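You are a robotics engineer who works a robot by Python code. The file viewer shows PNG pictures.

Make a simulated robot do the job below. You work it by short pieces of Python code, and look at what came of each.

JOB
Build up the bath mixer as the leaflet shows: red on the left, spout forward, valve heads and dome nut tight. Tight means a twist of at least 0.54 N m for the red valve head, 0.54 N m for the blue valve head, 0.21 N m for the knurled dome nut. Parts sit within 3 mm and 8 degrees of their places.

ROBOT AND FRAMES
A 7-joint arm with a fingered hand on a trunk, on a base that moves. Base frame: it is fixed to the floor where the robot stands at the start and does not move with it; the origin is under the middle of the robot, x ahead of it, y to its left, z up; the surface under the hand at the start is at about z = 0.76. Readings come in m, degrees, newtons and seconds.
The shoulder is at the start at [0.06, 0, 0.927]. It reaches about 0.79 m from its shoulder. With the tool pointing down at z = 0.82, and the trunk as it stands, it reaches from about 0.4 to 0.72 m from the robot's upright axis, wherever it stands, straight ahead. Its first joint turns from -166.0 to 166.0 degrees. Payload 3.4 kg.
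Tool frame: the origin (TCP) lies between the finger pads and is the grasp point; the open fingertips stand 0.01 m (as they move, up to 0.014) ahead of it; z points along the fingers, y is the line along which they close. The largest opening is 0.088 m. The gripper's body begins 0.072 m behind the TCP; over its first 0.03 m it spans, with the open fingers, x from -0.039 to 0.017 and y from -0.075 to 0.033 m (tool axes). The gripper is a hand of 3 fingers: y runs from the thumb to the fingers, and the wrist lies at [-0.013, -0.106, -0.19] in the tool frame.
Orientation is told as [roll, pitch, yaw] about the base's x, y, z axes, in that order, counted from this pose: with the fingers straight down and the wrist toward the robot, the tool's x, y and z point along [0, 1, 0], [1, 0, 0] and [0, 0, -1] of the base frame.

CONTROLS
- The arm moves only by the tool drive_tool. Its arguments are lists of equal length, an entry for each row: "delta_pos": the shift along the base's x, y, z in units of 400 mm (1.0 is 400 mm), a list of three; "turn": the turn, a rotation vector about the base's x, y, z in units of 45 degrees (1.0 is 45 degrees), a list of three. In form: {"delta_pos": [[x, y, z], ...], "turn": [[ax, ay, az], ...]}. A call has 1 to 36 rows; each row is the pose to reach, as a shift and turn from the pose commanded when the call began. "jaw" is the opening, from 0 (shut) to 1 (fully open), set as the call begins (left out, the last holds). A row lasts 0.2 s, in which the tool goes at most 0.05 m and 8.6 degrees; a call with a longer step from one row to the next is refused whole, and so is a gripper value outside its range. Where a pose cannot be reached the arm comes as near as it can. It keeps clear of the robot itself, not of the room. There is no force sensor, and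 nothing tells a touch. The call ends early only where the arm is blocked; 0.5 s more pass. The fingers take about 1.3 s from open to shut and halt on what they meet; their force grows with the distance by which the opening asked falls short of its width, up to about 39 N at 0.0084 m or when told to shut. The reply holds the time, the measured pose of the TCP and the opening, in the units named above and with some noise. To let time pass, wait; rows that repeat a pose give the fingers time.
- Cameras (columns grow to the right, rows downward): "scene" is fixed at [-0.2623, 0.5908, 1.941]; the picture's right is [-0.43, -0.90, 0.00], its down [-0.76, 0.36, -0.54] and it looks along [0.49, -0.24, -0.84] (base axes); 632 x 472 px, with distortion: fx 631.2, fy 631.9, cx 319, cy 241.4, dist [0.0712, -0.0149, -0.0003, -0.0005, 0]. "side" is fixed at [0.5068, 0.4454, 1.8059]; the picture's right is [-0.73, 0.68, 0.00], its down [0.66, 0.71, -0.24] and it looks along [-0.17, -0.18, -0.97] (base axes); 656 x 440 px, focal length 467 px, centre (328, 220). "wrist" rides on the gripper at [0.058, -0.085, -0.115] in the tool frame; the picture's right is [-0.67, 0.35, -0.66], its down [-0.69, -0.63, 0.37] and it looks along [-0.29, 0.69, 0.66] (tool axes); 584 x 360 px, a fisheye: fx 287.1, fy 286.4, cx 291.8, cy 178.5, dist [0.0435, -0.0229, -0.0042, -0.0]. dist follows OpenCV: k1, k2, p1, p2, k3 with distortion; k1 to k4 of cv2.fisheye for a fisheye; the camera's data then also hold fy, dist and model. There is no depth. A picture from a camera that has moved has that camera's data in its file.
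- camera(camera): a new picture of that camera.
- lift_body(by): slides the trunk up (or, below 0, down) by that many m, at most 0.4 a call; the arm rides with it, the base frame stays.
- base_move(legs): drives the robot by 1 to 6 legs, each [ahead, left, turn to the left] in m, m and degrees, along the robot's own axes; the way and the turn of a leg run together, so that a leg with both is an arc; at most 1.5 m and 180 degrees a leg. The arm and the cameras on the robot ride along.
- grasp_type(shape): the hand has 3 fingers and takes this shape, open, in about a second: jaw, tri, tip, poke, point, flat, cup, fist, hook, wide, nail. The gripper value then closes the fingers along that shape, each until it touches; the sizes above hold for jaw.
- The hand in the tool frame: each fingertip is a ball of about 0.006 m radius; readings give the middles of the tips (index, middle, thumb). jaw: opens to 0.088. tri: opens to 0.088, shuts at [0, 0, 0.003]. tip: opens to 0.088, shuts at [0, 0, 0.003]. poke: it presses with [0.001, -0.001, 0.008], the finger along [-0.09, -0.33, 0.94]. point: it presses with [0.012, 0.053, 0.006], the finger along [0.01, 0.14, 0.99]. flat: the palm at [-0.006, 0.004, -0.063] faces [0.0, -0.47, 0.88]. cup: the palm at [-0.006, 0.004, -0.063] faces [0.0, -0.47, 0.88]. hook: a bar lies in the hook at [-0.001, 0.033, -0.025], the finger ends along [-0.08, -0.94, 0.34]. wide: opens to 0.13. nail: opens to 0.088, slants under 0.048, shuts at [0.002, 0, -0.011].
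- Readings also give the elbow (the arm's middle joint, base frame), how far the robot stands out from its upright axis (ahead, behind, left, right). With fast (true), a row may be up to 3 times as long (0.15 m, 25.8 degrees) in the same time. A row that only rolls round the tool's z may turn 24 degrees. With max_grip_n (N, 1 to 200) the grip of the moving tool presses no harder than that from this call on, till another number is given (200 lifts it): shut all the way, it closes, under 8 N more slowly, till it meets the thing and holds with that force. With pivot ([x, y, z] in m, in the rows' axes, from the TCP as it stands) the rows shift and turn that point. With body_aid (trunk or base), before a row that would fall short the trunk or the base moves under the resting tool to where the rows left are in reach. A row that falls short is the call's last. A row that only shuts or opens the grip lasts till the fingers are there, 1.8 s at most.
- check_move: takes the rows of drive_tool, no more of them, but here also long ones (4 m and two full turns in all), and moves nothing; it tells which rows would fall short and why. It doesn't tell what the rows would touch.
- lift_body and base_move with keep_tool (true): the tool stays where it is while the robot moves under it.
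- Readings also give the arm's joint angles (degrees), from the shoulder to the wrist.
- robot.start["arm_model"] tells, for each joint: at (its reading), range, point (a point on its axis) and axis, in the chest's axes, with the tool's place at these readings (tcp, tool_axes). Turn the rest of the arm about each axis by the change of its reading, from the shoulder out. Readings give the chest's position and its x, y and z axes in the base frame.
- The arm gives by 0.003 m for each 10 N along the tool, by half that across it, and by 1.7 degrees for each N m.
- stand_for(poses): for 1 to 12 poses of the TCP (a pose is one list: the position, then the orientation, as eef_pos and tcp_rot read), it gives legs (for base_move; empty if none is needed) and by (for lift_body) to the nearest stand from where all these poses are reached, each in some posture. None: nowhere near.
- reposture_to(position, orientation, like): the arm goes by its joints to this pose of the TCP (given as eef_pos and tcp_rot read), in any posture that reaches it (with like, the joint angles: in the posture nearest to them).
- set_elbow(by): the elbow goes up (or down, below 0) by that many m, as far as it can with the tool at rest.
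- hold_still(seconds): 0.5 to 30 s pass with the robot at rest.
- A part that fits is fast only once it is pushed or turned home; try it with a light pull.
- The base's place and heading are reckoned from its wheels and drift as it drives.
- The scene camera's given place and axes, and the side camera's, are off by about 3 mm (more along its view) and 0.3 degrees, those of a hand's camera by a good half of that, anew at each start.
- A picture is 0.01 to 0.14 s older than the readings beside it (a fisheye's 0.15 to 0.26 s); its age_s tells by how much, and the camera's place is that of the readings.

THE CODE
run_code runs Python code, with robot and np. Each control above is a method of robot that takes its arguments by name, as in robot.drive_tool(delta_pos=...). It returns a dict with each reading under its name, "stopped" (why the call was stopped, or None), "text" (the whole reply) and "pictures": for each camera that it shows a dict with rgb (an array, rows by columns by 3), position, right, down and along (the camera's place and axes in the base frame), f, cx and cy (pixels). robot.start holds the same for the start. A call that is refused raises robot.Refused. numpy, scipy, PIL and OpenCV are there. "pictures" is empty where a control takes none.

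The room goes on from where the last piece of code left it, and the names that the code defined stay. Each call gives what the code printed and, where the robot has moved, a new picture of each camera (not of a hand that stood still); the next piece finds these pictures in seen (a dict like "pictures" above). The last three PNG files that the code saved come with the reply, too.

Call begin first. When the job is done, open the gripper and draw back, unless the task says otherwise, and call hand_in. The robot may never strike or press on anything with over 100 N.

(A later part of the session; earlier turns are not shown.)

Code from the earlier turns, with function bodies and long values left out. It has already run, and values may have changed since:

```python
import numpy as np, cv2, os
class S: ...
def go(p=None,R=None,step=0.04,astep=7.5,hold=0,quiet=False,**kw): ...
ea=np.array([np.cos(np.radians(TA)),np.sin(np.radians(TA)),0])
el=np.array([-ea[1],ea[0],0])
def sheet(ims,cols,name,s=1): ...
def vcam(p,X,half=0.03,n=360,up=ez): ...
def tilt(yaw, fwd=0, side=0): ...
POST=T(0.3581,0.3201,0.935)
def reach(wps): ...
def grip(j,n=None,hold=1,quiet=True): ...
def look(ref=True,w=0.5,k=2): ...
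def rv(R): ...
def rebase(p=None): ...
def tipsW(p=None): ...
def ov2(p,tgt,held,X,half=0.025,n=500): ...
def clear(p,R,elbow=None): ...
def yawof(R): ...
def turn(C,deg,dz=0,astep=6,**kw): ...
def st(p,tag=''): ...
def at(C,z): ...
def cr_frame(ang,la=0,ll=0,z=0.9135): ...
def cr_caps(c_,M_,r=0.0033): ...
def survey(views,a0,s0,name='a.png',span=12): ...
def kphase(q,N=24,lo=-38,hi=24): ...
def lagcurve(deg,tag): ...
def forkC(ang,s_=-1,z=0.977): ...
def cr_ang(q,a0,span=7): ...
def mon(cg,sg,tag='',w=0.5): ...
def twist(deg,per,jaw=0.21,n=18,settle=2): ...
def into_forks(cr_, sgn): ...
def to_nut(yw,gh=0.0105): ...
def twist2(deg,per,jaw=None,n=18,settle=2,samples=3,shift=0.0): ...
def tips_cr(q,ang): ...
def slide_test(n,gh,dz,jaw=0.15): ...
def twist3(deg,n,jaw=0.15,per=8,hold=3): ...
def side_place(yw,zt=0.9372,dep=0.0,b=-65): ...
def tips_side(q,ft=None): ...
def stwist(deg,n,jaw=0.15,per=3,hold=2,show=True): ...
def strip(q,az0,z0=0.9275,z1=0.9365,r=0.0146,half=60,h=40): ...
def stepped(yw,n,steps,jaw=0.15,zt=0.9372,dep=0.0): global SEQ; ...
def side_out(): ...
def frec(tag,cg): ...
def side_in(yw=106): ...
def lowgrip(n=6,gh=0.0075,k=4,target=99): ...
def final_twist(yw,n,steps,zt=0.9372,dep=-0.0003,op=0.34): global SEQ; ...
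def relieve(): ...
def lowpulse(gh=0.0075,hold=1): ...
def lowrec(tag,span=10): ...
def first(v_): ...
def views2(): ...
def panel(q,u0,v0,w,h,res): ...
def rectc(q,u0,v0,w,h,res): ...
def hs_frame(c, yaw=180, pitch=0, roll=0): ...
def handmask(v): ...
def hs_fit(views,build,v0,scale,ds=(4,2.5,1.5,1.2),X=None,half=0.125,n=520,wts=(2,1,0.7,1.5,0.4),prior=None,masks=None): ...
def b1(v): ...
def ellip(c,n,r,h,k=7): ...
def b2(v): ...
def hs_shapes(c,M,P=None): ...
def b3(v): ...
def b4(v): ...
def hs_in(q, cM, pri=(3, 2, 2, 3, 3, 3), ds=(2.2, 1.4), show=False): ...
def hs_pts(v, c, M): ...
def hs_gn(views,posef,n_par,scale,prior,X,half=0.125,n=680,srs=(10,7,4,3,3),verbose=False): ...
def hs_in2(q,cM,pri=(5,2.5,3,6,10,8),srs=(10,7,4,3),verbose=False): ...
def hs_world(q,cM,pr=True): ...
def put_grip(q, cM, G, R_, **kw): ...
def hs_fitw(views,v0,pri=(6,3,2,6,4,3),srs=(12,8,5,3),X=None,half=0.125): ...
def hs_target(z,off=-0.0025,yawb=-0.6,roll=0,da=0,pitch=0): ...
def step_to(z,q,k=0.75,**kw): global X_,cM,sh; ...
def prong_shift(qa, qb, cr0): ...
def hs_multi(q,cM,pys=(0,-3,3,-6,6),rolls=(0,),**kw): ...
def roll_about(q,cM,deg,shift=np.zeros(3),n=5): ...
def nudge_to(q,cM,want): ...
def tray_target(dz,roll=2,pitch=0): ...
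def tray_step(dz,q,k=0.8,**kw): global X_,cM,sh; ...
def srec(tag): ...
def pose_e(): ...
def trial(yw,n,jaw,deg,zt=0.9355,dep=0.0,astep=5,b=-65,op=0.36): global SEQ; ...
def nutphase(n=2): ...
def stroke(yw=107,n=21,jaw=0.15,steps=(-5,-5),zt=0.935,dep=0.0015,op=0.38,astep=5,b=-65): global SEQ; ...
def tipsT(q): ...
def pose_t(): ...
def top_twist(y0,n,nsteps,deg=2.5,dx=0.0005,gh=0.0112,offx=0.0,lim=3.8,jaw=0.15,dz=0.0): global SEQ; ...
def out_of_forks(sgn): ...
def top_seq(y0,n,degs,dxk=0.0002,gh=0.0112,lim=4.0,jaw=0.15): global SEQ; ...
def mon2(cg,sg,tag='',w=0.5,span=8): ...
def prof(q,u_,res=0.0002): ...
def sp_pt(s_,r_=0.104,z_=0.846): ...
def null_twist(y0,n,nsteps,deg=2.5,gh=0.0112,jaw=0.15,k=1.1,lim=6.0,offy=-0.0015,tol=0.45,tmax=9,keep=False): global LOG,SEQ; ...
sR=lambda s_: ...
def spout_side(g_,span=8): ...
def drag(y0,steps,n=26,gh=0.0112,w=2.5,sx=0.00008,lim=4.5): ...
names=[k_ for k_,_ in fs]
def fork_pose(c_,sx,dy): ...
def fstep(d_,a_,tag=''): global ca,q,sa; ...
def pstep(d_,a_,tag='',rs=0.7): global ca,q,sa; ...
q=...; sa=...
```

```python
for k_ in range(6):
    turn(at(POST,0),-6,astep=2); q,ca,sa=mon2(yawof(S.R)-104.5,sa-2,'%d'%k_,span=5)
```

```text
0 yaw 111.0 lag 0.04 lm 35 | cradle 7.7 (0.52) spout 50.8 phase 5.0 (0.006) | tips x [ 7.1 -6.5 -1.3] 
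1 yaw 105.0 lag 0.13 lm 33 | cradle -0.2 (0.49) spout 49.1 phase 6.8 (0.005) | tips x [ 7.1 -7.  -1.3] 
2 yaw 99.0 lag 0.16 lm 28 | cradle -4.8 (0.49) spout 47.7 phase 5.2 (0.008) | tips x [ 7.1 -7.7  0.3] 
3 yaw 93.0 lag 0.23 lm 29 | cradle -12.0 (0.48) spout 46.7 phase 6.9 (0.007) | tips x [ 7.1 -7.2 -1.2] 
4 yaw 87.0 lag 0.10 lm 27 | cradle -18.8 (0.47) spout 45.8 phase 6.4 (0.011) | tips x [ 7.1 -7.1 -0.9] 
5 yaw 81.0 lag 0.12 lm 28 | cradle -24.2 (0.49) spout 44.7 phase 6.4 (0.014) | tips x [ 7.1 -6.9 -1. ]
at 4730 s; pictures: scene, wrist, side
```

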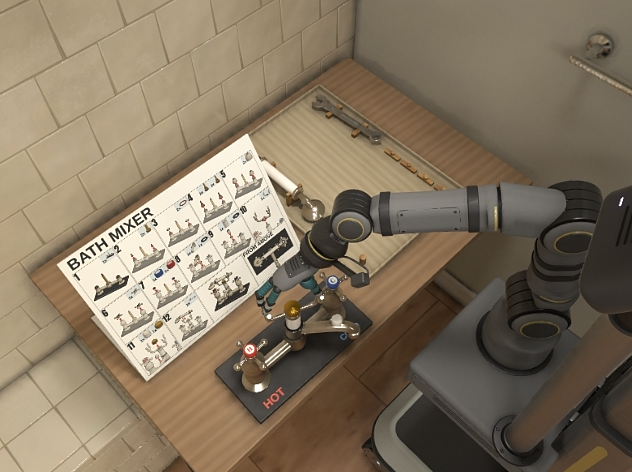

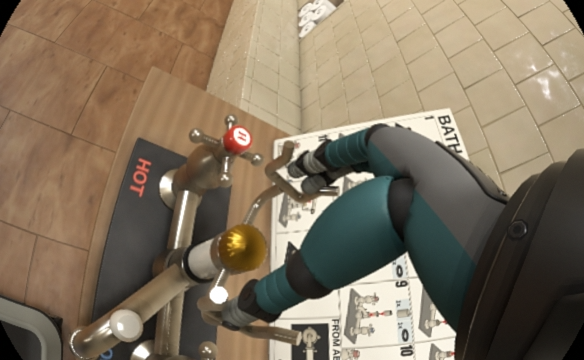

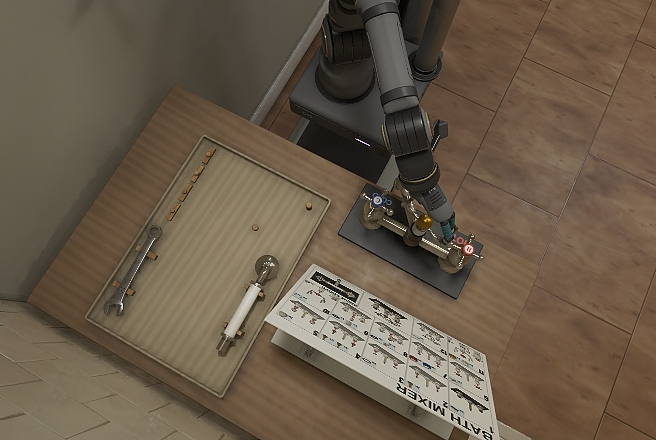

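```python
out_of_forks(-1)
v1,v2=views2(); cr_,sa_,kc_=survey([v1,v2],-24,44.7); S.cra=cr_[0]
q,ph=nutphase(3)
print(names[:names.index('gl')])
```

```text
cradle ang -22.6 lean a 0.6 l -0.3 score 0.48
spout ang 44.3 r 80.5 knob z 877.9 score 0.38
open: nut z 927.32 x 0.3 s 0.50
nut phase [5.21 5.34 5.43 5.3 ] => 0.68 deg short of the old stop
['crop', 'ray', 'onz', 'proj', 'tri', 'ortho', 'save', 'RPY', 'toRPY', 'Rz', 'Rax', 'rows_to', 'enc', 'meas', 'err', 'rep', 'run_rows', 'go', 'chk', 'T', 'toT', 'cam', 'planeview', 'fk', 'ik', 'yawrange', 'wait', 'sync', 'sheet', 'vcam', 'circ', 'draw', 'least_squares', 'rect', 'subpk', 'tracks', 'corr', 'BA', 'tilt', '_cam', 'map_coordinates', 'minimize', 'brass', 'hull', 'samp', 'fitshape', 'showshape', 'vis', 'neck', 'postsh', 'reach', 'f', 'best', 'W', 'gallery', 'F_', 'orange', 'dark', 'white', 'bluef', 'cyl', 'dofit', 'jsh', 'grip', 'shape', 'mosaic', 'st', 'refine', 'camR', 'toolof', 'look', 'rv', 'rebase', 'servo', 'tipsW', 'jf', 'handview', 'toolpic', 'edgefit', 'arc', 'overlay', 'jh', 'tcp_for', 'inW', 'ov2', 'necks', 'stem', 'reloc', 'dleaf', 'clear', 'gam', 'ringsh', 'rf', 'gray', 'pshift', 'ringfit', 'ringshape', 'ringW', 'topmap', 'rf2', 'sat', 'vsh', 'hexw', 'drawhex', 'az', 'vfl', 'headov', 'headsh', 'yawof', 'turn', 'headfit', 'headW', 'stroke', 'unwind', 'handstrip', 'hexang', '_hexang', 'elbow_up', 'vfl2', 'satb', 'repost', 'bluered', 'headpose_shape', 'fit_head_tilt', 'hsh', 'upright', 'topstrip', 'sweep', 'chestT', 'stand', 'toolplane', 'sp_T', 'patch', 'sp_pose', 'sp_target', 'sp_view', 'sp_step', 'udir', 'sp_state', 'sp_ring_ov', 'sp_setref', 'cmosaic', 'logg', 'fit3', 'topring', 'bell', 'goto_pick', 'bellH', 'fitH', 'at', 'spin', 'bottom', 'down', 'shW', 'spW', 'top2', 'bellW', '_hull', 'hfull', 'hmodel', 'handH',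 'fith', 'hpose', 'fithm', 'hworld', 'hstep', 'hon', 'shp', 'lines', 'capW', 'pick_at', 'capH', 'fitc', 'spin2', 'capT', 'hfree', 'capW2', 'pk', 'capnow', 'capW3', 'capoff', 'fitc2', 'bwW', 'bwH', 'fitw', 'leanpath', 'postW', 'postM', 'postF', 'TT', 'spoutM', 'pr', 'spoutP', 'selS', 'fitS', 'sp_pose_for', 'sp_world', 'sp_in', 'spW3', 'sp_step2', 'spoutOn', 'fit_spout', 'fitw6', 'pk2', 'slvW', 'slvH', 'fitsl', 'best_leaf', 'vray', 'vtri', 'cradleM', 'carry', 'getdef', 'rectL', 'drawv']
at 4745 s; pictures: scene, wrist, side, a.png
```

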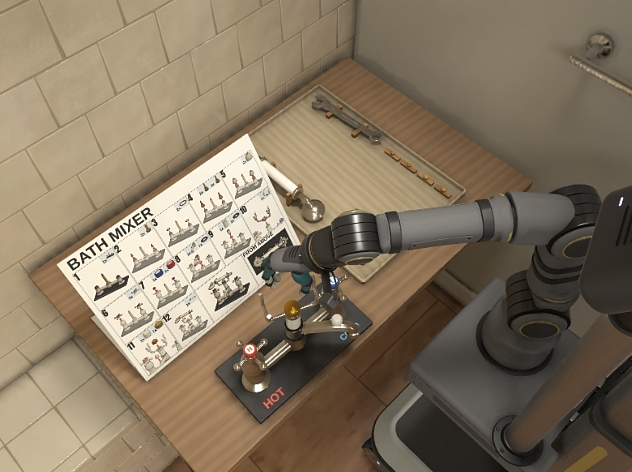

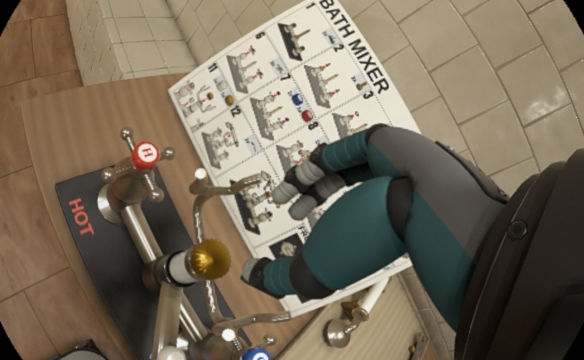

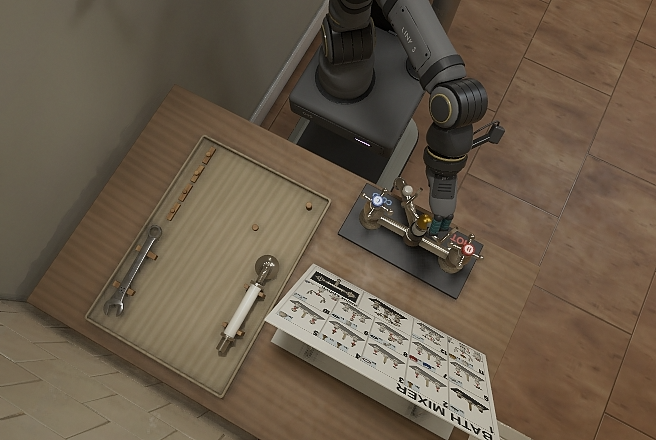

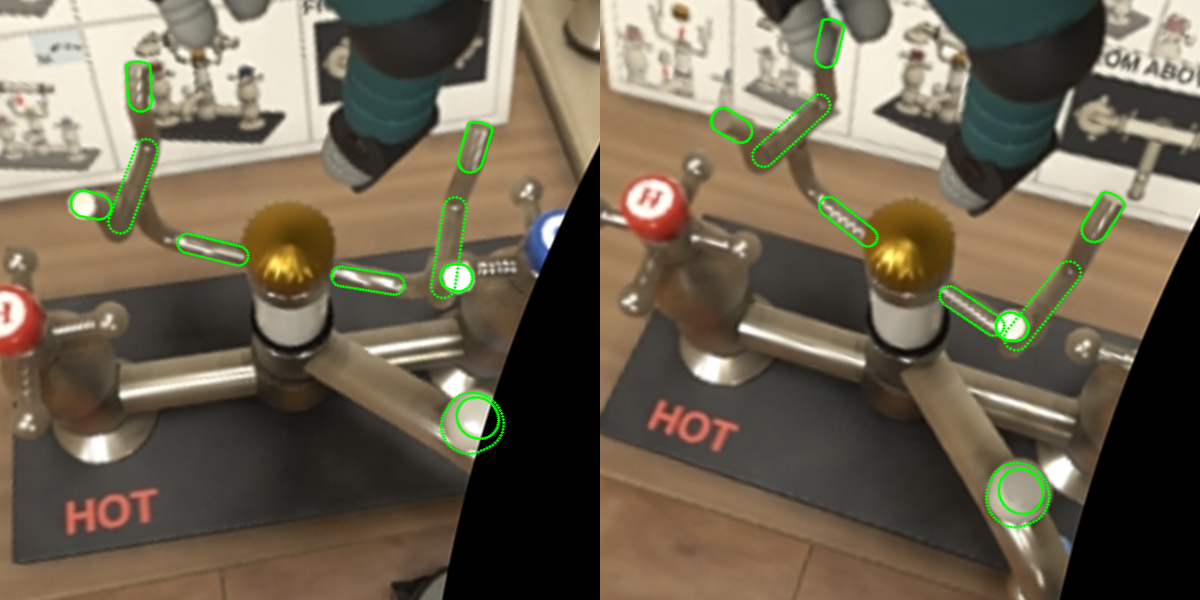

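```python
ca=-22.6; sa=44.3
def fk_pt(c_,z_,r_=0.0478): return at(POST,z_)+r_*(np.cos(np.radians(90+c_))*ea+np.sin(np.radians(90+c_))*el)
go(fk_pt(ca,1.018),tilt(108.7+ca),quiet=True); grip(0.0,n=30,hold=2)
go(fk_pt(ca,0.99),S.R,quiet=True,step=0.015); q=look(); rebase(q)
go(fk_pt(ca,0.971),tilt(108.7+ca),quiet=True,step=0.008); q,e0=pose_t(); print(e0.round(2),q['nlm'],S.last['fingertips'],kphase(q)[:2],cr_ang(q,ca,5))
cc_,CM_=cr_frame(ca,0,0)
sheet([ov2(q,cr_caps(cc_,CM_),[],fk_pt(ca,0.955,0.025),0.06,700)],1,'a.png')
```

```text
[ 0.38 -2.11 -0.54  0.62] 25 [[0.0042, -0.0081, -0.0014], [-0.009, -0.01, -0.0052], [0.0008, 0.0183, -0.0084]] (np.float64(2.163495716057062), np.float64(0.05272973284106414)) (np.float64(-27.6), np.float64(0.2793807744979859))
at 4752 s; pictures: scene, wrist, side, a.png
```

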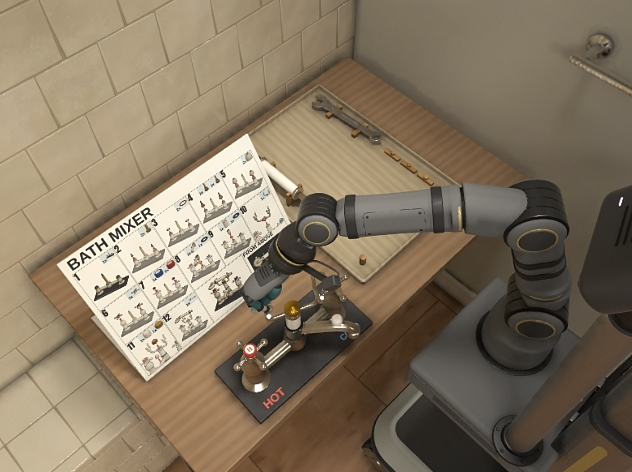

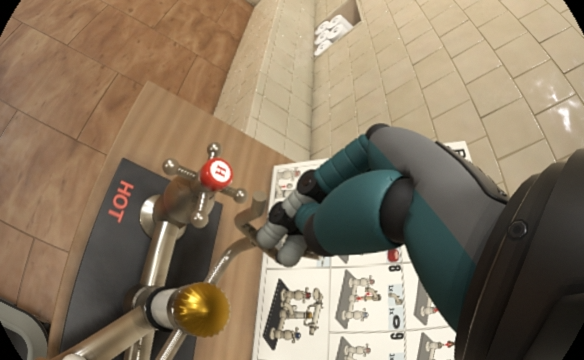

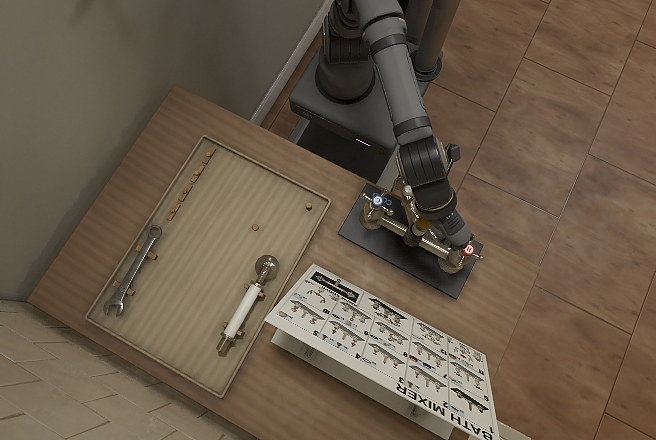

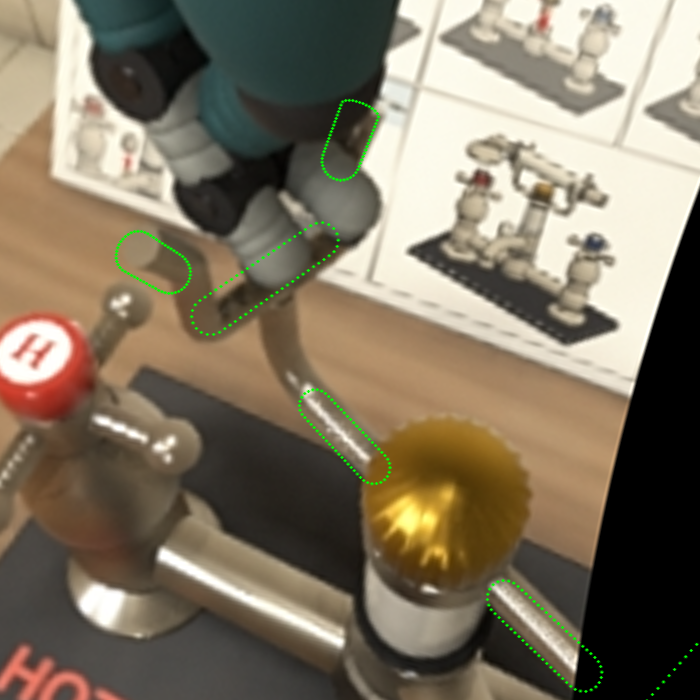

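```python
go(at(S.p,1.02),S.R,quiet=True,step=0.012); grip(0.42,n=15,hold=3); print(S.last['fingertips'])
v1,v2=views2(); cr_,sa_,kc_=survey([v1,v2],-24,44.3); ca=cr_[0]
grip(0.06,n=15,hold=3); print(S.last['fingertips'],S.last['opening'])
```

```text
[[0.0065, 0.0239, 0.0022], [-0.0063, 0.0242, 0.0024], [-0.0001, -0.0252, 0.0018]]
cradle ang -23.0 lean a 0.5 l -0.4 score 0.48
spout ang 44.0 r 80.5 knob z 879.3 score 0.39
[[0.007, 0.0089, 0.0042], [-0.007, 0.0084, 0.0029], [0.0, -0.0088, 0.0023]] 0.0049
at 4762 s; pictures: scene, wrist, side, a.png
```

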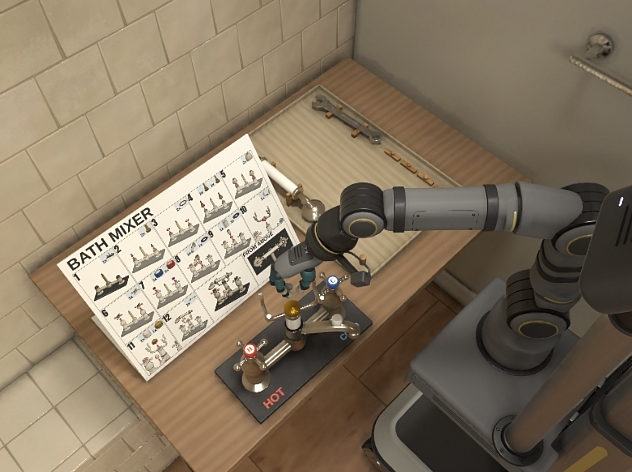

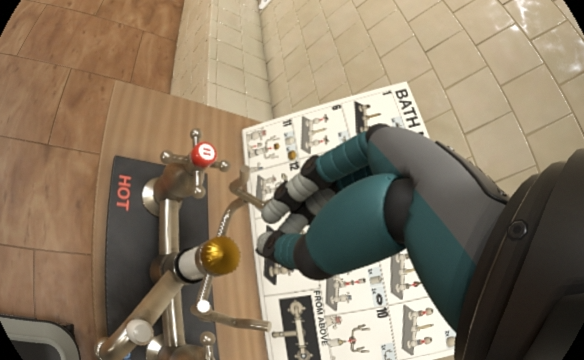

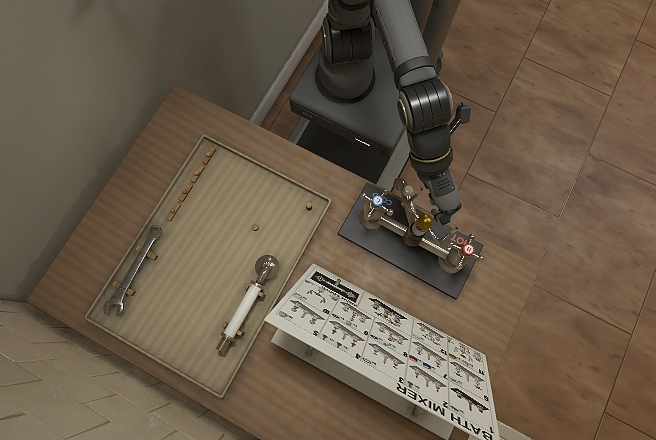

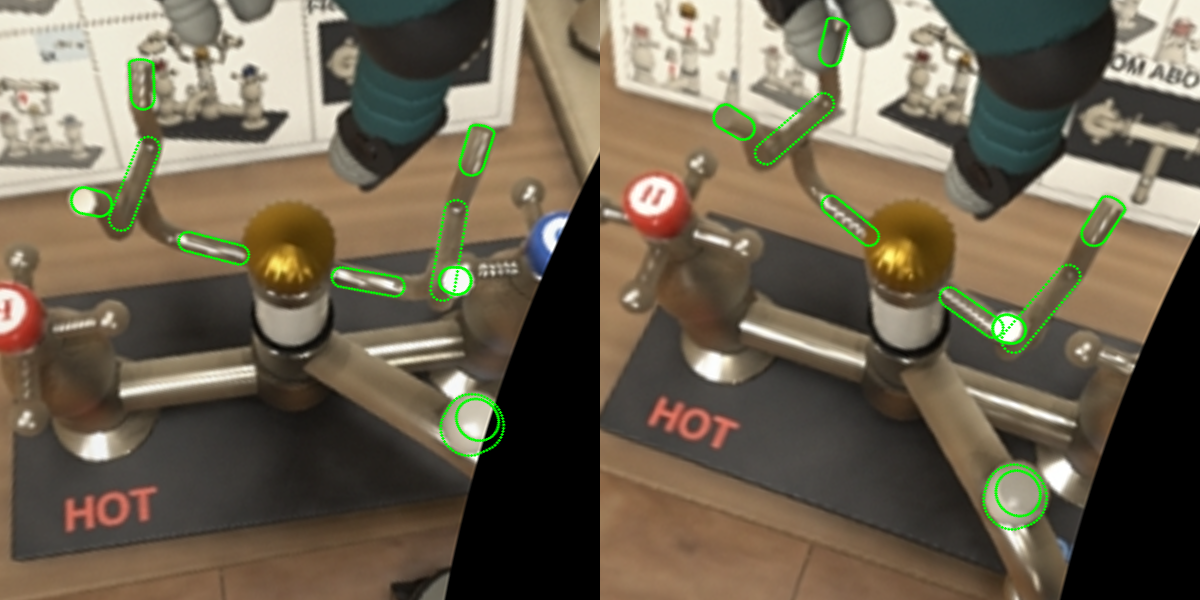

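```python
grip(0.42,n=39,hold=3); ft=np.array(S.last['fingertips']); yf=ft[:2,1].mean(); print(ft)
go(at(POST,1.0),tilt(55),quiet=True); q=look(); rebase(q); print(q['nlm'])
go(fk_pt(ca,1.0,0.0478-yf),tilt(108.7+ca),quiet=True)
go(fk_pt(ca,0.970,0.0478-yf),S.R,quiet=True,step=0.01); q,e0=pose_t(); print(e0.round(2),q['nlm'],kphase(q)[:2],cr_ang(q,ca,5))
tw_=(tipsW(q)-at(POST,0))*1000; print('tips r',np.hypot(tw_[:,0],tw_[:,1]).round(1),'z',tw_[:,2].round(1))
cc_,CM_=cr_frame(ca,0,0)
sheet([ov2(q,cr_caps(cc_,CM_),[],fk_pt(ca,0.955,0.025),0.06,700)],1,'a.png')
```

```text
[[ 0.0072  0.0239  0.0037]
 [-0.007   0.0257  0.0032]
 [ 0.     -0.0249  0.0016]]
82
[ 0.01 -0.68  1.05 -0.34] 22 (np.float64(6.170277230457503), np.float64(0.008687483869906268)) (np.float64(-22.27042075203187), np.float64(0.3865602910518647))
tips r [48.4 50.3  1.1] z [966.4 966.9 969. ]
at 4768 s; pictures: scene, wrist, side, a.png
```

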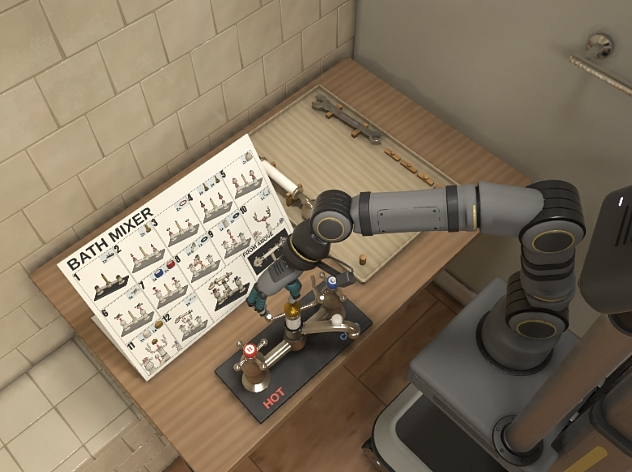

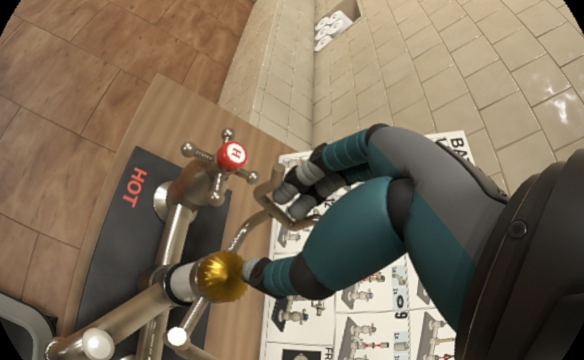

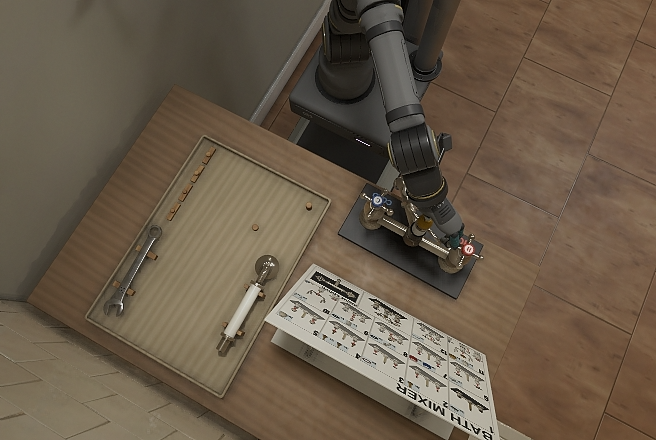

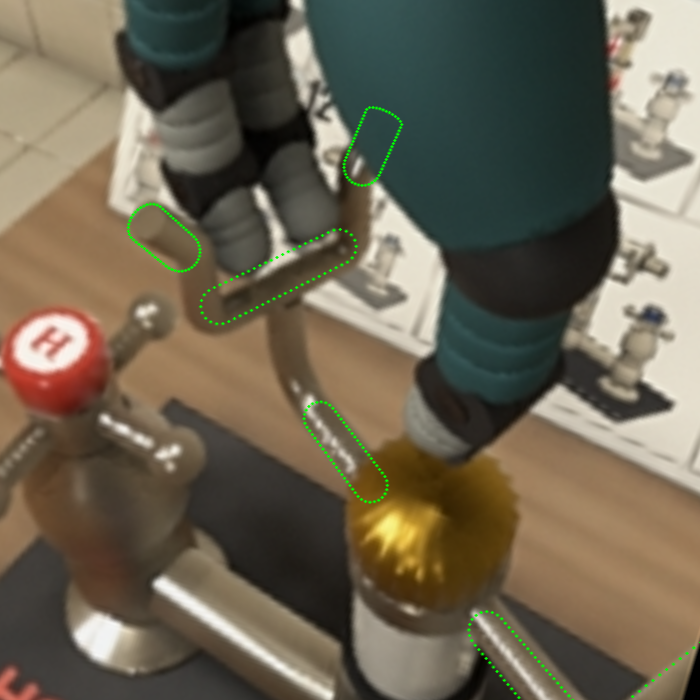

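```python
def one(tag):
    q,e_=pose_t(); r_=S.R.T@rv(q['tool'][1]@S.R.T); tw_=(tipsW(q)-at(POST,0))*1000; ft=np.array(S.last['fingertips'])*1000
    print(tag,'lag %.2f rot %s e %s | tips r %s z %s y %s | phase %.1f (%.3f) cr %.1f'%(e_[0]-e0[0],r_[:2].round(2),(e_-e0)[1:].round(1),np.hypot(tw_[:,0],tw_[:,1]).round(1),tw_[:,2].round(1),ft[:,1].round(1),*kphase(q)[:2],cr_ang(q,yawof(S.R)-108.7,6)[0]),S.last['stopped'] or '')
    return q,e_-e0,ft
go(S.p-S.R[:,1]*0.001,S.R,quiet=True); Q_=[]
for z_ in (0.964,0.960,0.957):
    go(at(S.p,z_),S.R,quiet=True,step=0.002); q,d_,ft=one('z %.3f'%z_); Q_.append(q)
if abs(ft[:2,1].mean()-yf*1000)<3:
    for k_ in range(2):
        turn(at(POST,0),-5,astep=2); q,d_,ft=one('turn'); Q_.append(q)
sheet([vcam(q_,fk_pt(ca,0.945,0.02),0.055,600) for q_ in (Q_[0],Q_[2],Q_[-1])],3,'a.png')
```

```text
z 0.964 lag -0.04 rot [ 0.42 -0.07] e [ 0.4 -0.1 -1.1] | tips r [48.4 49.2  2. ] z [960.4 962.1 964. ] y [ 24.9  25.7 -24.9] | phase 6.8 (0.006) cr -21.5 
z 0.960 lag -0.07 rot [ 0.13 -0.02] e [ 1.  -0.3 -3.5] | tips r [49.1 46.1  2.2] z [959.9 960.8 962.2] y [ 25.8  22.9 -24.9] | phase 6.8 (0.003) cr -21.3 
z 0.957 lag 0.03 rot [-0.35 -0.04] e [ 0.2  0.2 -5.2] | tips r [49.  47.2  1.7] z [960.4 960.2 960.8] y [ 25.3  23.3 -24.9] | phase -7.2 (0.002) cr -21.3 
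turn lag 0.36 rot [-0.28  0.23] e [-0.3  0.5 -5.4] | tips r [49.2 47.5  1.8] z [960.6 960.3 961. ] y [ 25.3  23.3 -24.9] | phase -7.4 (0.003) cr -25.5 
turn lag 0.24 rot [-0.44 -0.02] e [ 1.2  0.3 -5.4] | tips r [49.2 47.1  1.6] z [960.6 960.4 960.9] y [ 25.3  23.3 -24.9] | phase 6.5 (0.007) cr -28.5
at 4785 s; pictures: scene, wrist, side, a.png
```

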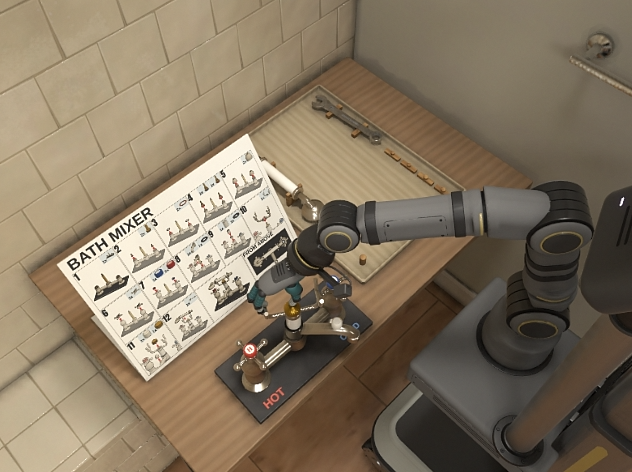

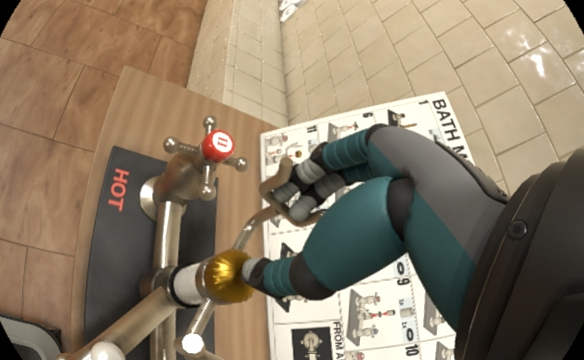

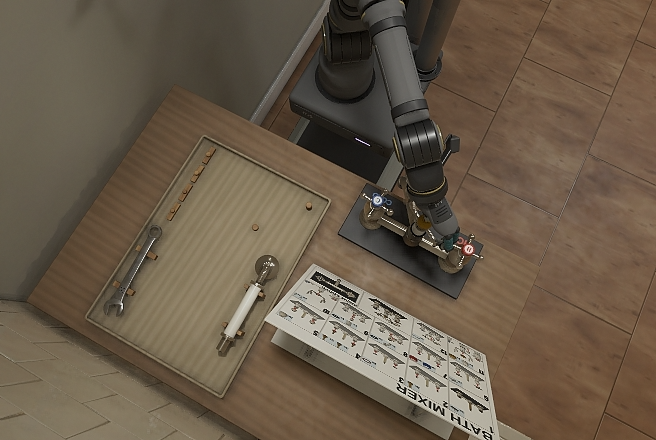

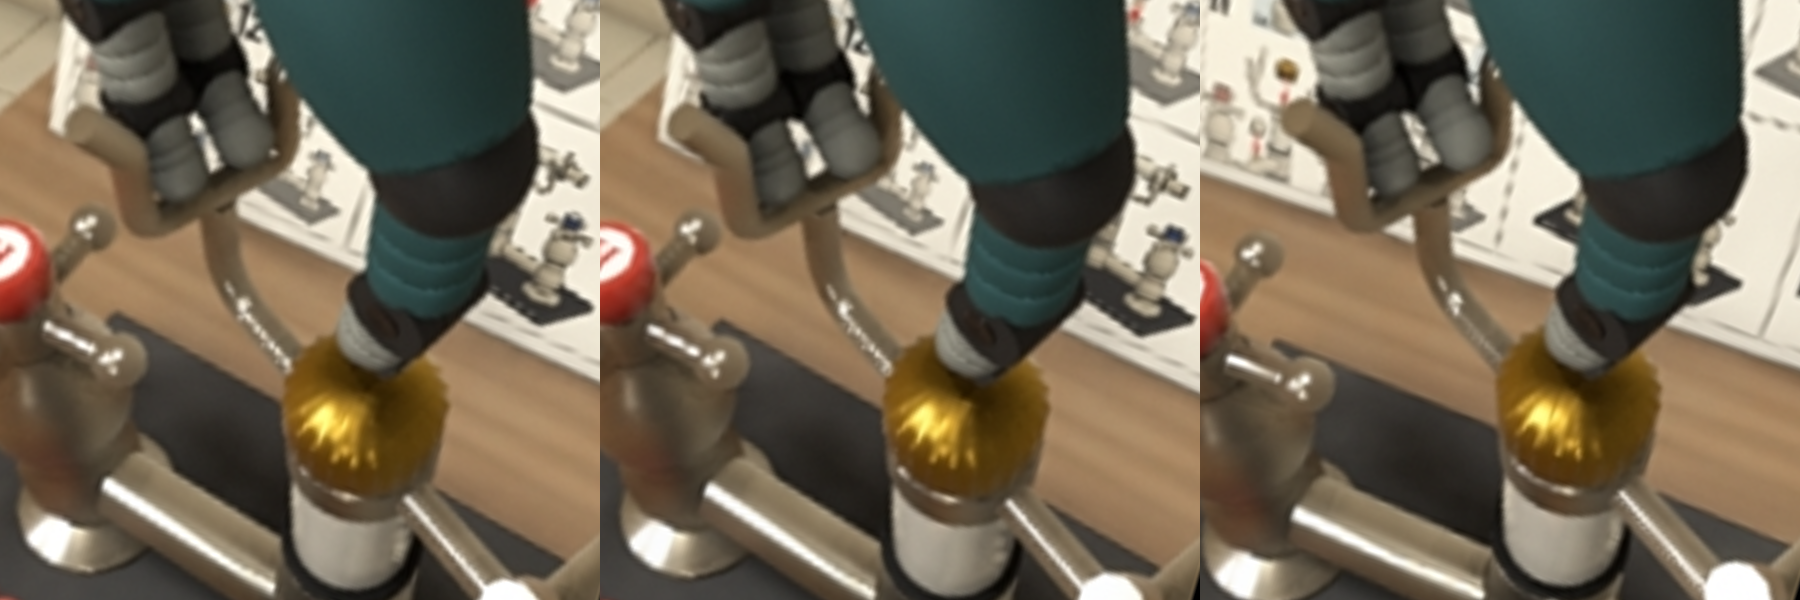

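```python
go(at(S.p,0.954),S.R,quiet=True,step=0.002); q,d_,ft=one('z .954'); Q_=[q]
if abs(ft[:2,1].mean()-yf*1000)<3.5:
    go(at(S.p,0.9512),S.R,quiet=True,step=0.002); q,d_,ft=one('z .951'); Q_.append(q)
    if abs(ft[:2,1].mean()-yf*1000)<3.5:
        for k_ in range(2):
            turn(at(POST,0),-5,astep=1); q,d_,ft=one('turn'); Q_.append(q)
go(at(S.p,0.968),S.R,quiet=True,step=0.004); q,d_,ft=one('off')
go(at(S.p,1.018),S.R,quiet=True,step=0.02); grip(0.42,n=15)
v1,v2=views2(); cr_,sa_,kc_=survey([v1,v2],-39,40,name='b.png'); ca=cr_[0]; S.cra=ca
sheet([vcam(q_,fk_pt(-30,0.935,0.01),0.07,600) for q_ in (Q_[0],Q_[1],Q_[-1])],3,'a.png')
```

```text
z .954 lag 0.19 rot [-0.73 -0.06] e [ 0.6 -0.2 -7.3] | tips r [48.7 45.4  2. ] z [959.7 960.3 959.7] y [ 25.3  22.  -24.9] | phase 6.7 (0.008) cr -30.0 
z .951 lag 0.14 rot [-1.   -0.14] e [ 0.3  1.1 -8.7] | tips r [49.9 45.9  0.9] z [958.4 959.6 958.2] y [ 25.3  21.2 -24.9] | phase 5.3 (0.005) cr -31.3 
turn lag 0.23 rot [-0.76 -0.17] e [ 1.4  0.6 -9. ] | tips r [49.6 45.2  1.4] z [958.5 958.6 958.6] y [ 25.3  21.  -24.9] | phase 5.4 (0.002) cr -33.0 
turn lag 0.28 rot [-0.81 -0.05] e [ 2.6  1.  -8.2] | tips r [50.1 44.6  2. ] z [957.8 959.5 957.8] y [ 25.3  20.2 -24.9] | phase 5.2 (0.004) cr -38.0 
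off lag 0.05 rot [ 0.33 -0.04] e [ 0.7 -0.2  0.3] | tips r [48.5 48.5  2.1] z [964.3 963.5 966.5] y [ 25.1  25.2 -24.9] | phase 5.7 (0.019) cr -42.5 
cradle ang -40.9 lean a 0.3 l -0.6 score 0.47
spout ang 40.9 r 80.1 knob z 881.7 score 0.46
at 4813 s; pictures: scene, wrist, side, b.png, a.png
```

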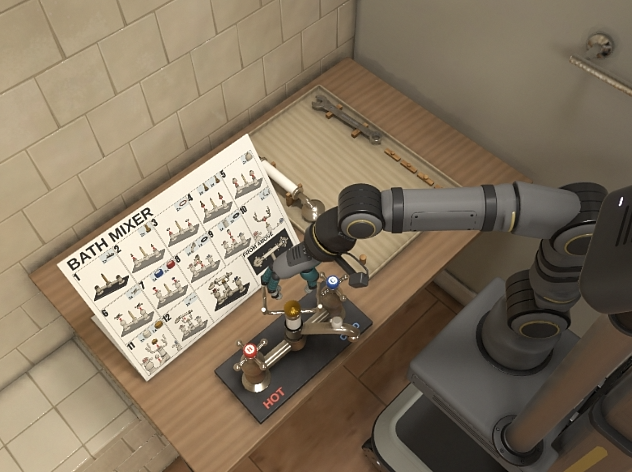

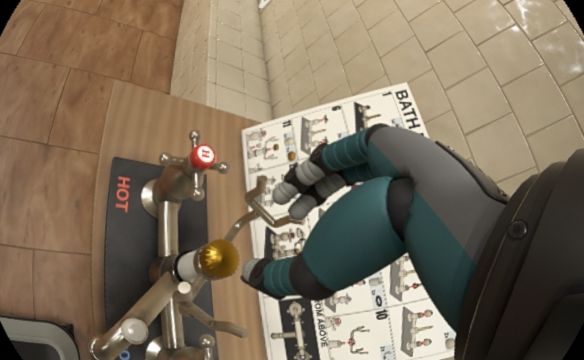

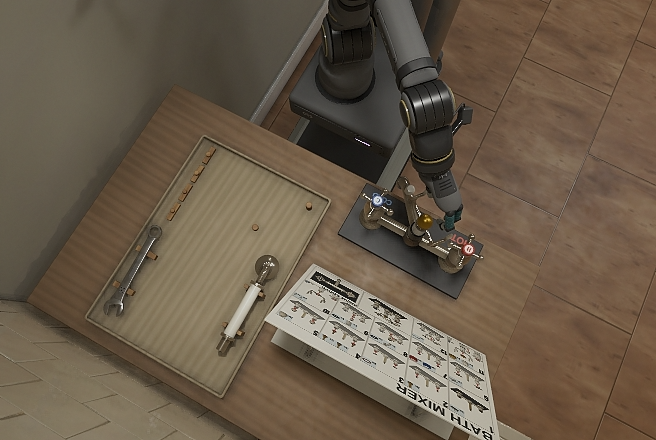

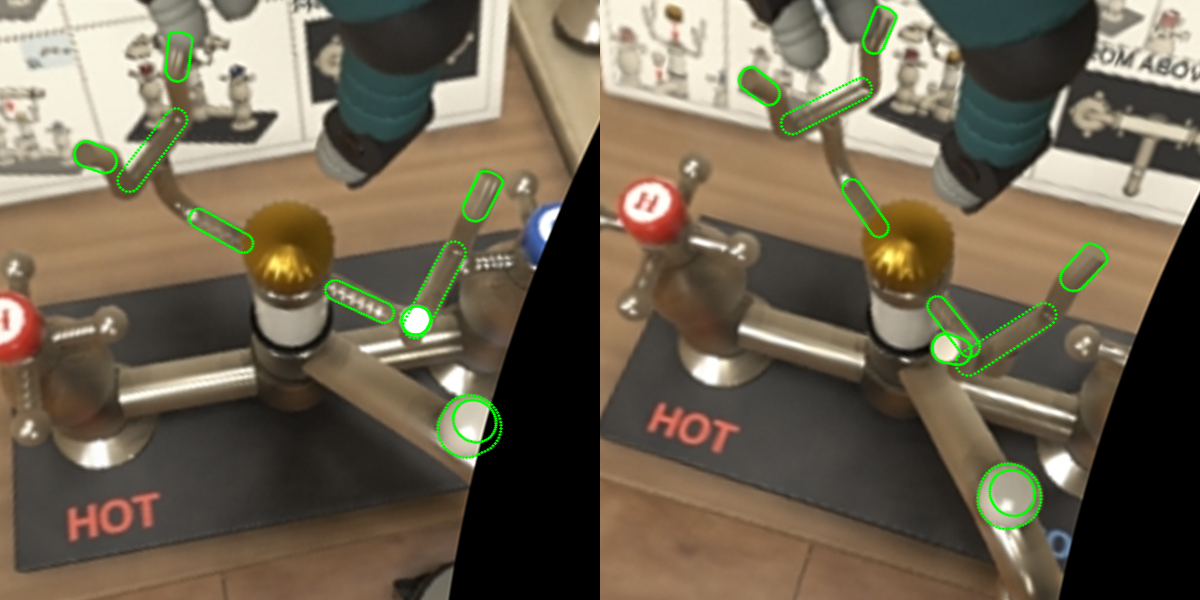

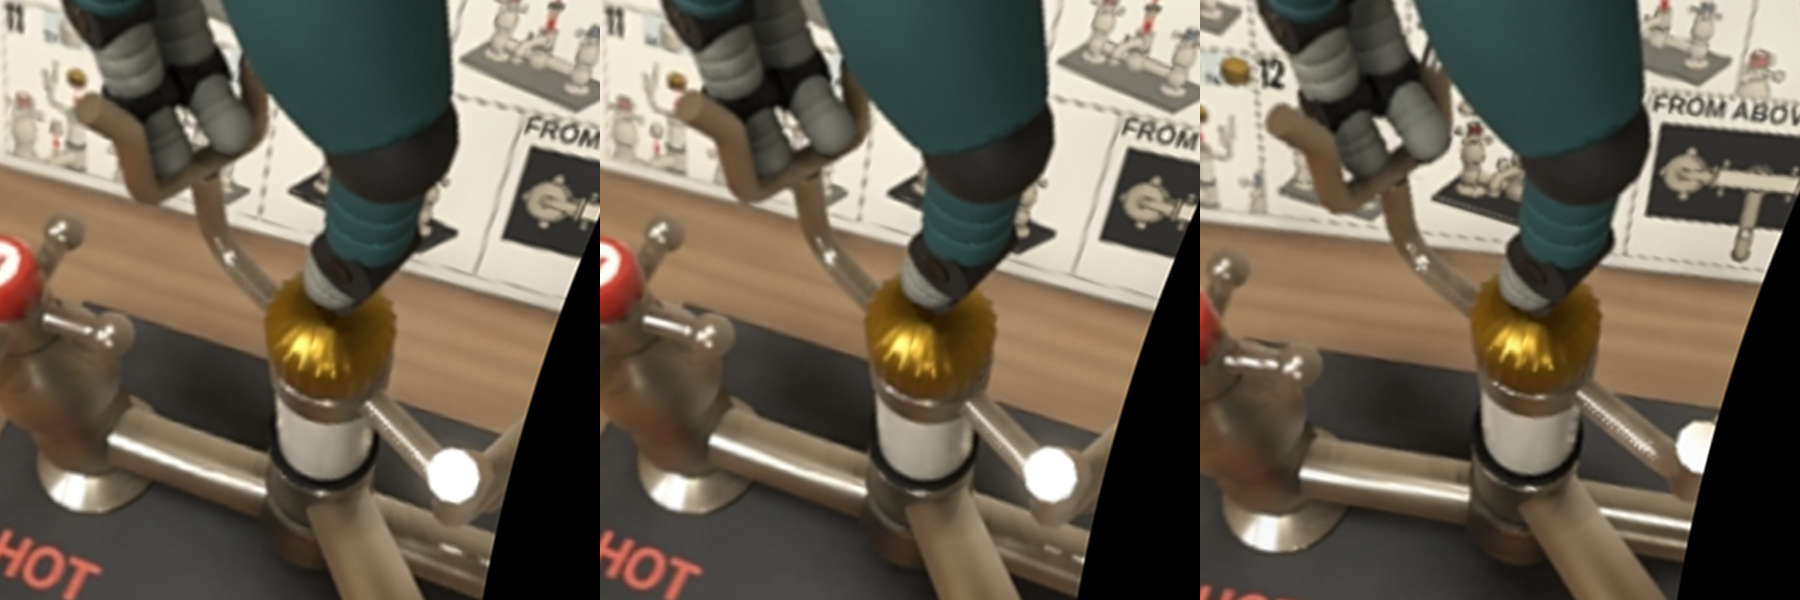

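```python
def press_in(c_,z_=0.957):
    global q
    go(at(S.p,max(S.p[2],1.012)),S.R,step=0.02,quiet=True); grip(0.96,n=200)
    y0=108.7+c_
    go(at(POST,1.005),tilt(min(y0,60)),quiet=True); q=look(); rebase(q)
    go(at(POST,1.005),tilt(y0),quiet=True)
    go(at(POST,0.970),tilt(y0),step=0.01,quiet=True); pstep(0,1,'in')
    go(at(POST,z_),S.R,step=0.003,quiet=True); return pstep(0,1,'press')
def press_out():
    go(at(POST,0.970),S.R,step=0.004,quiet=True); go(at(POST,1.018),S.R,step=0.015,quiet=True); grip(0.42,n=15)
sa=40.9
press_in(-40.9)
for k_ in range(3): pstep(7,1.5,str(k_),rs=0.4)
press_out()
q,ph=nutphase(3)
```

```text
in yaw 67.8 rot [-0.36  0.13  0.18] e [-0.2 -1.3 -0.1] z 970.1 | cradle -41.6 (0.47) spout 40.8 phase -7.1 (0.008) | tips x [ 6.9 -6.3 -0.8] y [ 46.9  48.2 -49.6] 
press yaw 67.8 rot [-0.67  0.12  0.16] e [ 0.  -1.5 -5.8] z 962.8 | cradle -41.9 (0.45) spout 41.2 phase 6.9 (0.006) | tips x [ 6.9 -7.1  0.1] y [ 46.9  50.6 -49.3] 
0 yaw 74.8 rot [-0.52  0.04  0.29] e [-0.4 -0.7 -6. ] z 963.0 | cradle -32.2 (0.46) spout 42.9 phase -1.2 (0.010) | tips x [ 7.5 -7.5  0.1] y [ 48.4  48.7 -49.3] 
1 yaw 81.8 rot [-0.53  0.44  0.25] e [ 0.4 -1.3 -5.7] z 962.7 | cradle -25.1 (0.46) spout 45.2 phase 4.7 (0.013) | tips x [ 7.4 -7.4  0.1] y [ 47.8  49.7 -49.3] 
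2 yaw 88.8 rot [-0.34  0.18  0.23] e [ 0.4 -0.9 -5.7] z 962.7 | cradle -21.9 (0.44) spout 47.5 phase -3.0 (0.004) | tips x [ 7.1 -7.2  0.1] y [ 48.1  49.  -49.3] 
open: nut z 927.45 x 0.2 s 0.53
nut phase [-3.3  -3.25 -3.39 -3.32] => 7.04 deg short of the old stop
at 4837 s; pictures: scene, wrist, side
```

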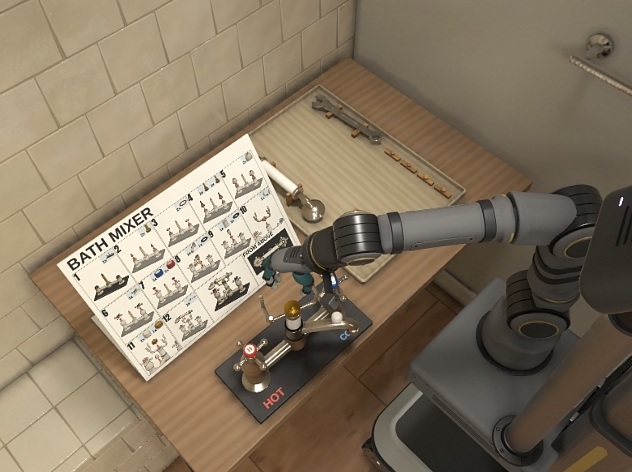

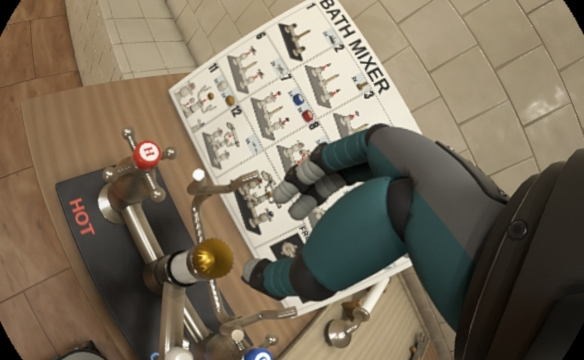

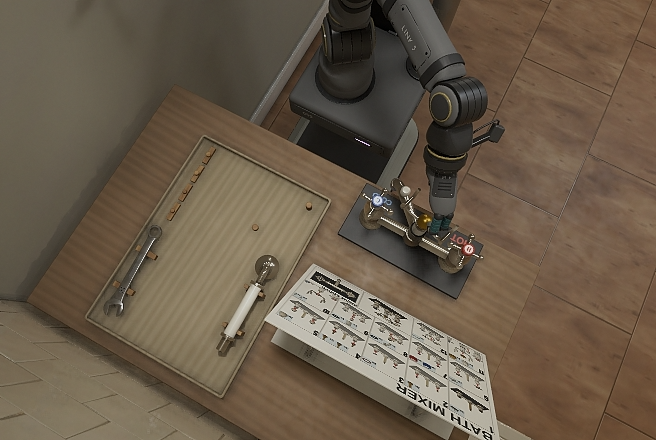

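```python
s0_=47.5
wps=[(sp_pt(20,0.10,1.04),tilt(108.7+10)),(sp_pt(s0_,0.15,1.02),sR(s0_)),(sp_pt(s0_,0.14,0.89),sR(s0_)),(sp_pt(s0_,0.112,0.844),sR(s0_))]+[(sp_pt(s_,0.112,0.844),sR(s_)) for s_ in (30,15,0)]
ok,tx=reach(wps); print(ok,tx[:300])
if ok:
    go(*wps[0],quiet=True,step=0.03); go(*wps[1],quiet=True,step=0.025); go(*wps[2],quiet=True,step=0.025); q=look(); st(q)
    sheet([vcam(q,sp_pt(s0_,0.09,0.87),0.09,700)],1,'a.png')
```

```text
False would fall short: row 6 (row 6: joint 4 at its end (1 is at the shoulder); short by 0.013 m and 8.0 degrees; another posture of the arm reaches the last pose; with body_aid the robot looks for a place from which the rows are in reach)
fingertips at the last pose, as now bent (base frame): [[0.102, 0
at 4837 s; pictures: scene, wrist, side
```

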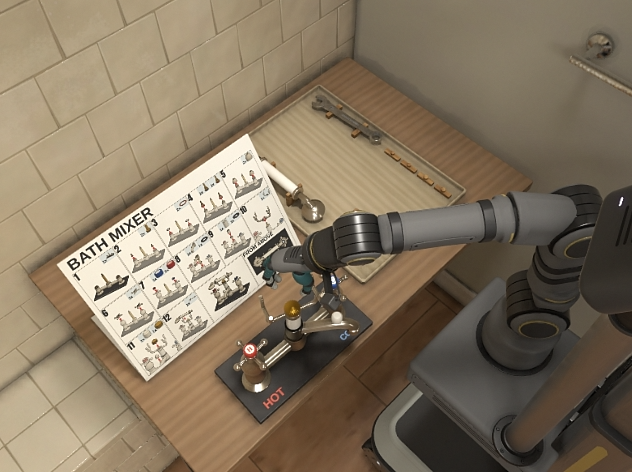

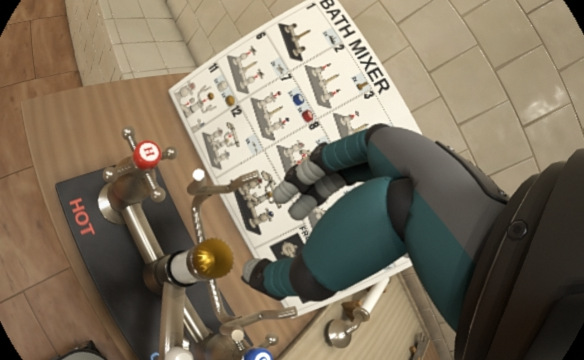

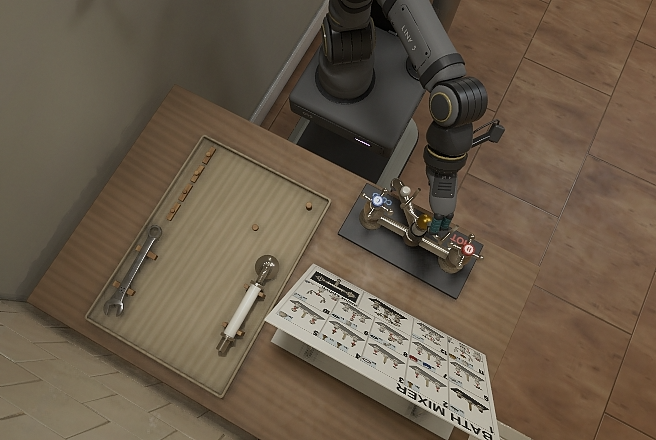

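```python
sR=lambda s_:tilt(108.7+s_,0,-np.interp(s_,[-45,-30,25,47],[-30,-22,-12,-28])*-1)
wps=[(sp_pt(20,0.10,1.04),tilt(108.7+10)),(sp_pt(s0_,0.14,1.02),sR(s0_)),(sp_pt(s0_,0.135,0.89),sR(s0_)),(sp_pt(s0_,0.11,0.844),sR(s0_))]+[(sp_pt(s_,0.11,0.844),sR(s_)) for s_ in (40,30,20,10,0)]+[(sp_pt(5,0.125,0.9),sR(5)),(sp_pt(5,0.125,1.03),sR(5))]
print(sR(47)[:,2]@(sp_pt(47,0.1)-at(POST,0.846))/0.1)
ok,tx=reach(wps); print(ok,tx[:300])
if ok:
    go(*wps[0],quiet=True,step=0.03); go(*wps[1],quiet=True,step=0.025); go(*wps[2],quiet=True,step=0.025); q=look(); st(q)
    sheet([vcam(q,sp_pt(s0_,0.09,0.87),0.09,700)],1,'a.png')
```

```text
-0.4694715627858907
True every row is in reach
fingertips at the last pose, as now bent (base frame): [[0.09, 0.386, 1.025], [0.103, 0.39, 1.028], [0.116, 0.342, 1.027]]
 yaw 156.2 e [-0.69 -0.43 -1.21] rot [-0.22  0.27 -0.22] bottom z 879.4 open 0.0375 lm 9
at 4844 s; pictures: scene, wrist, side, a.png
```

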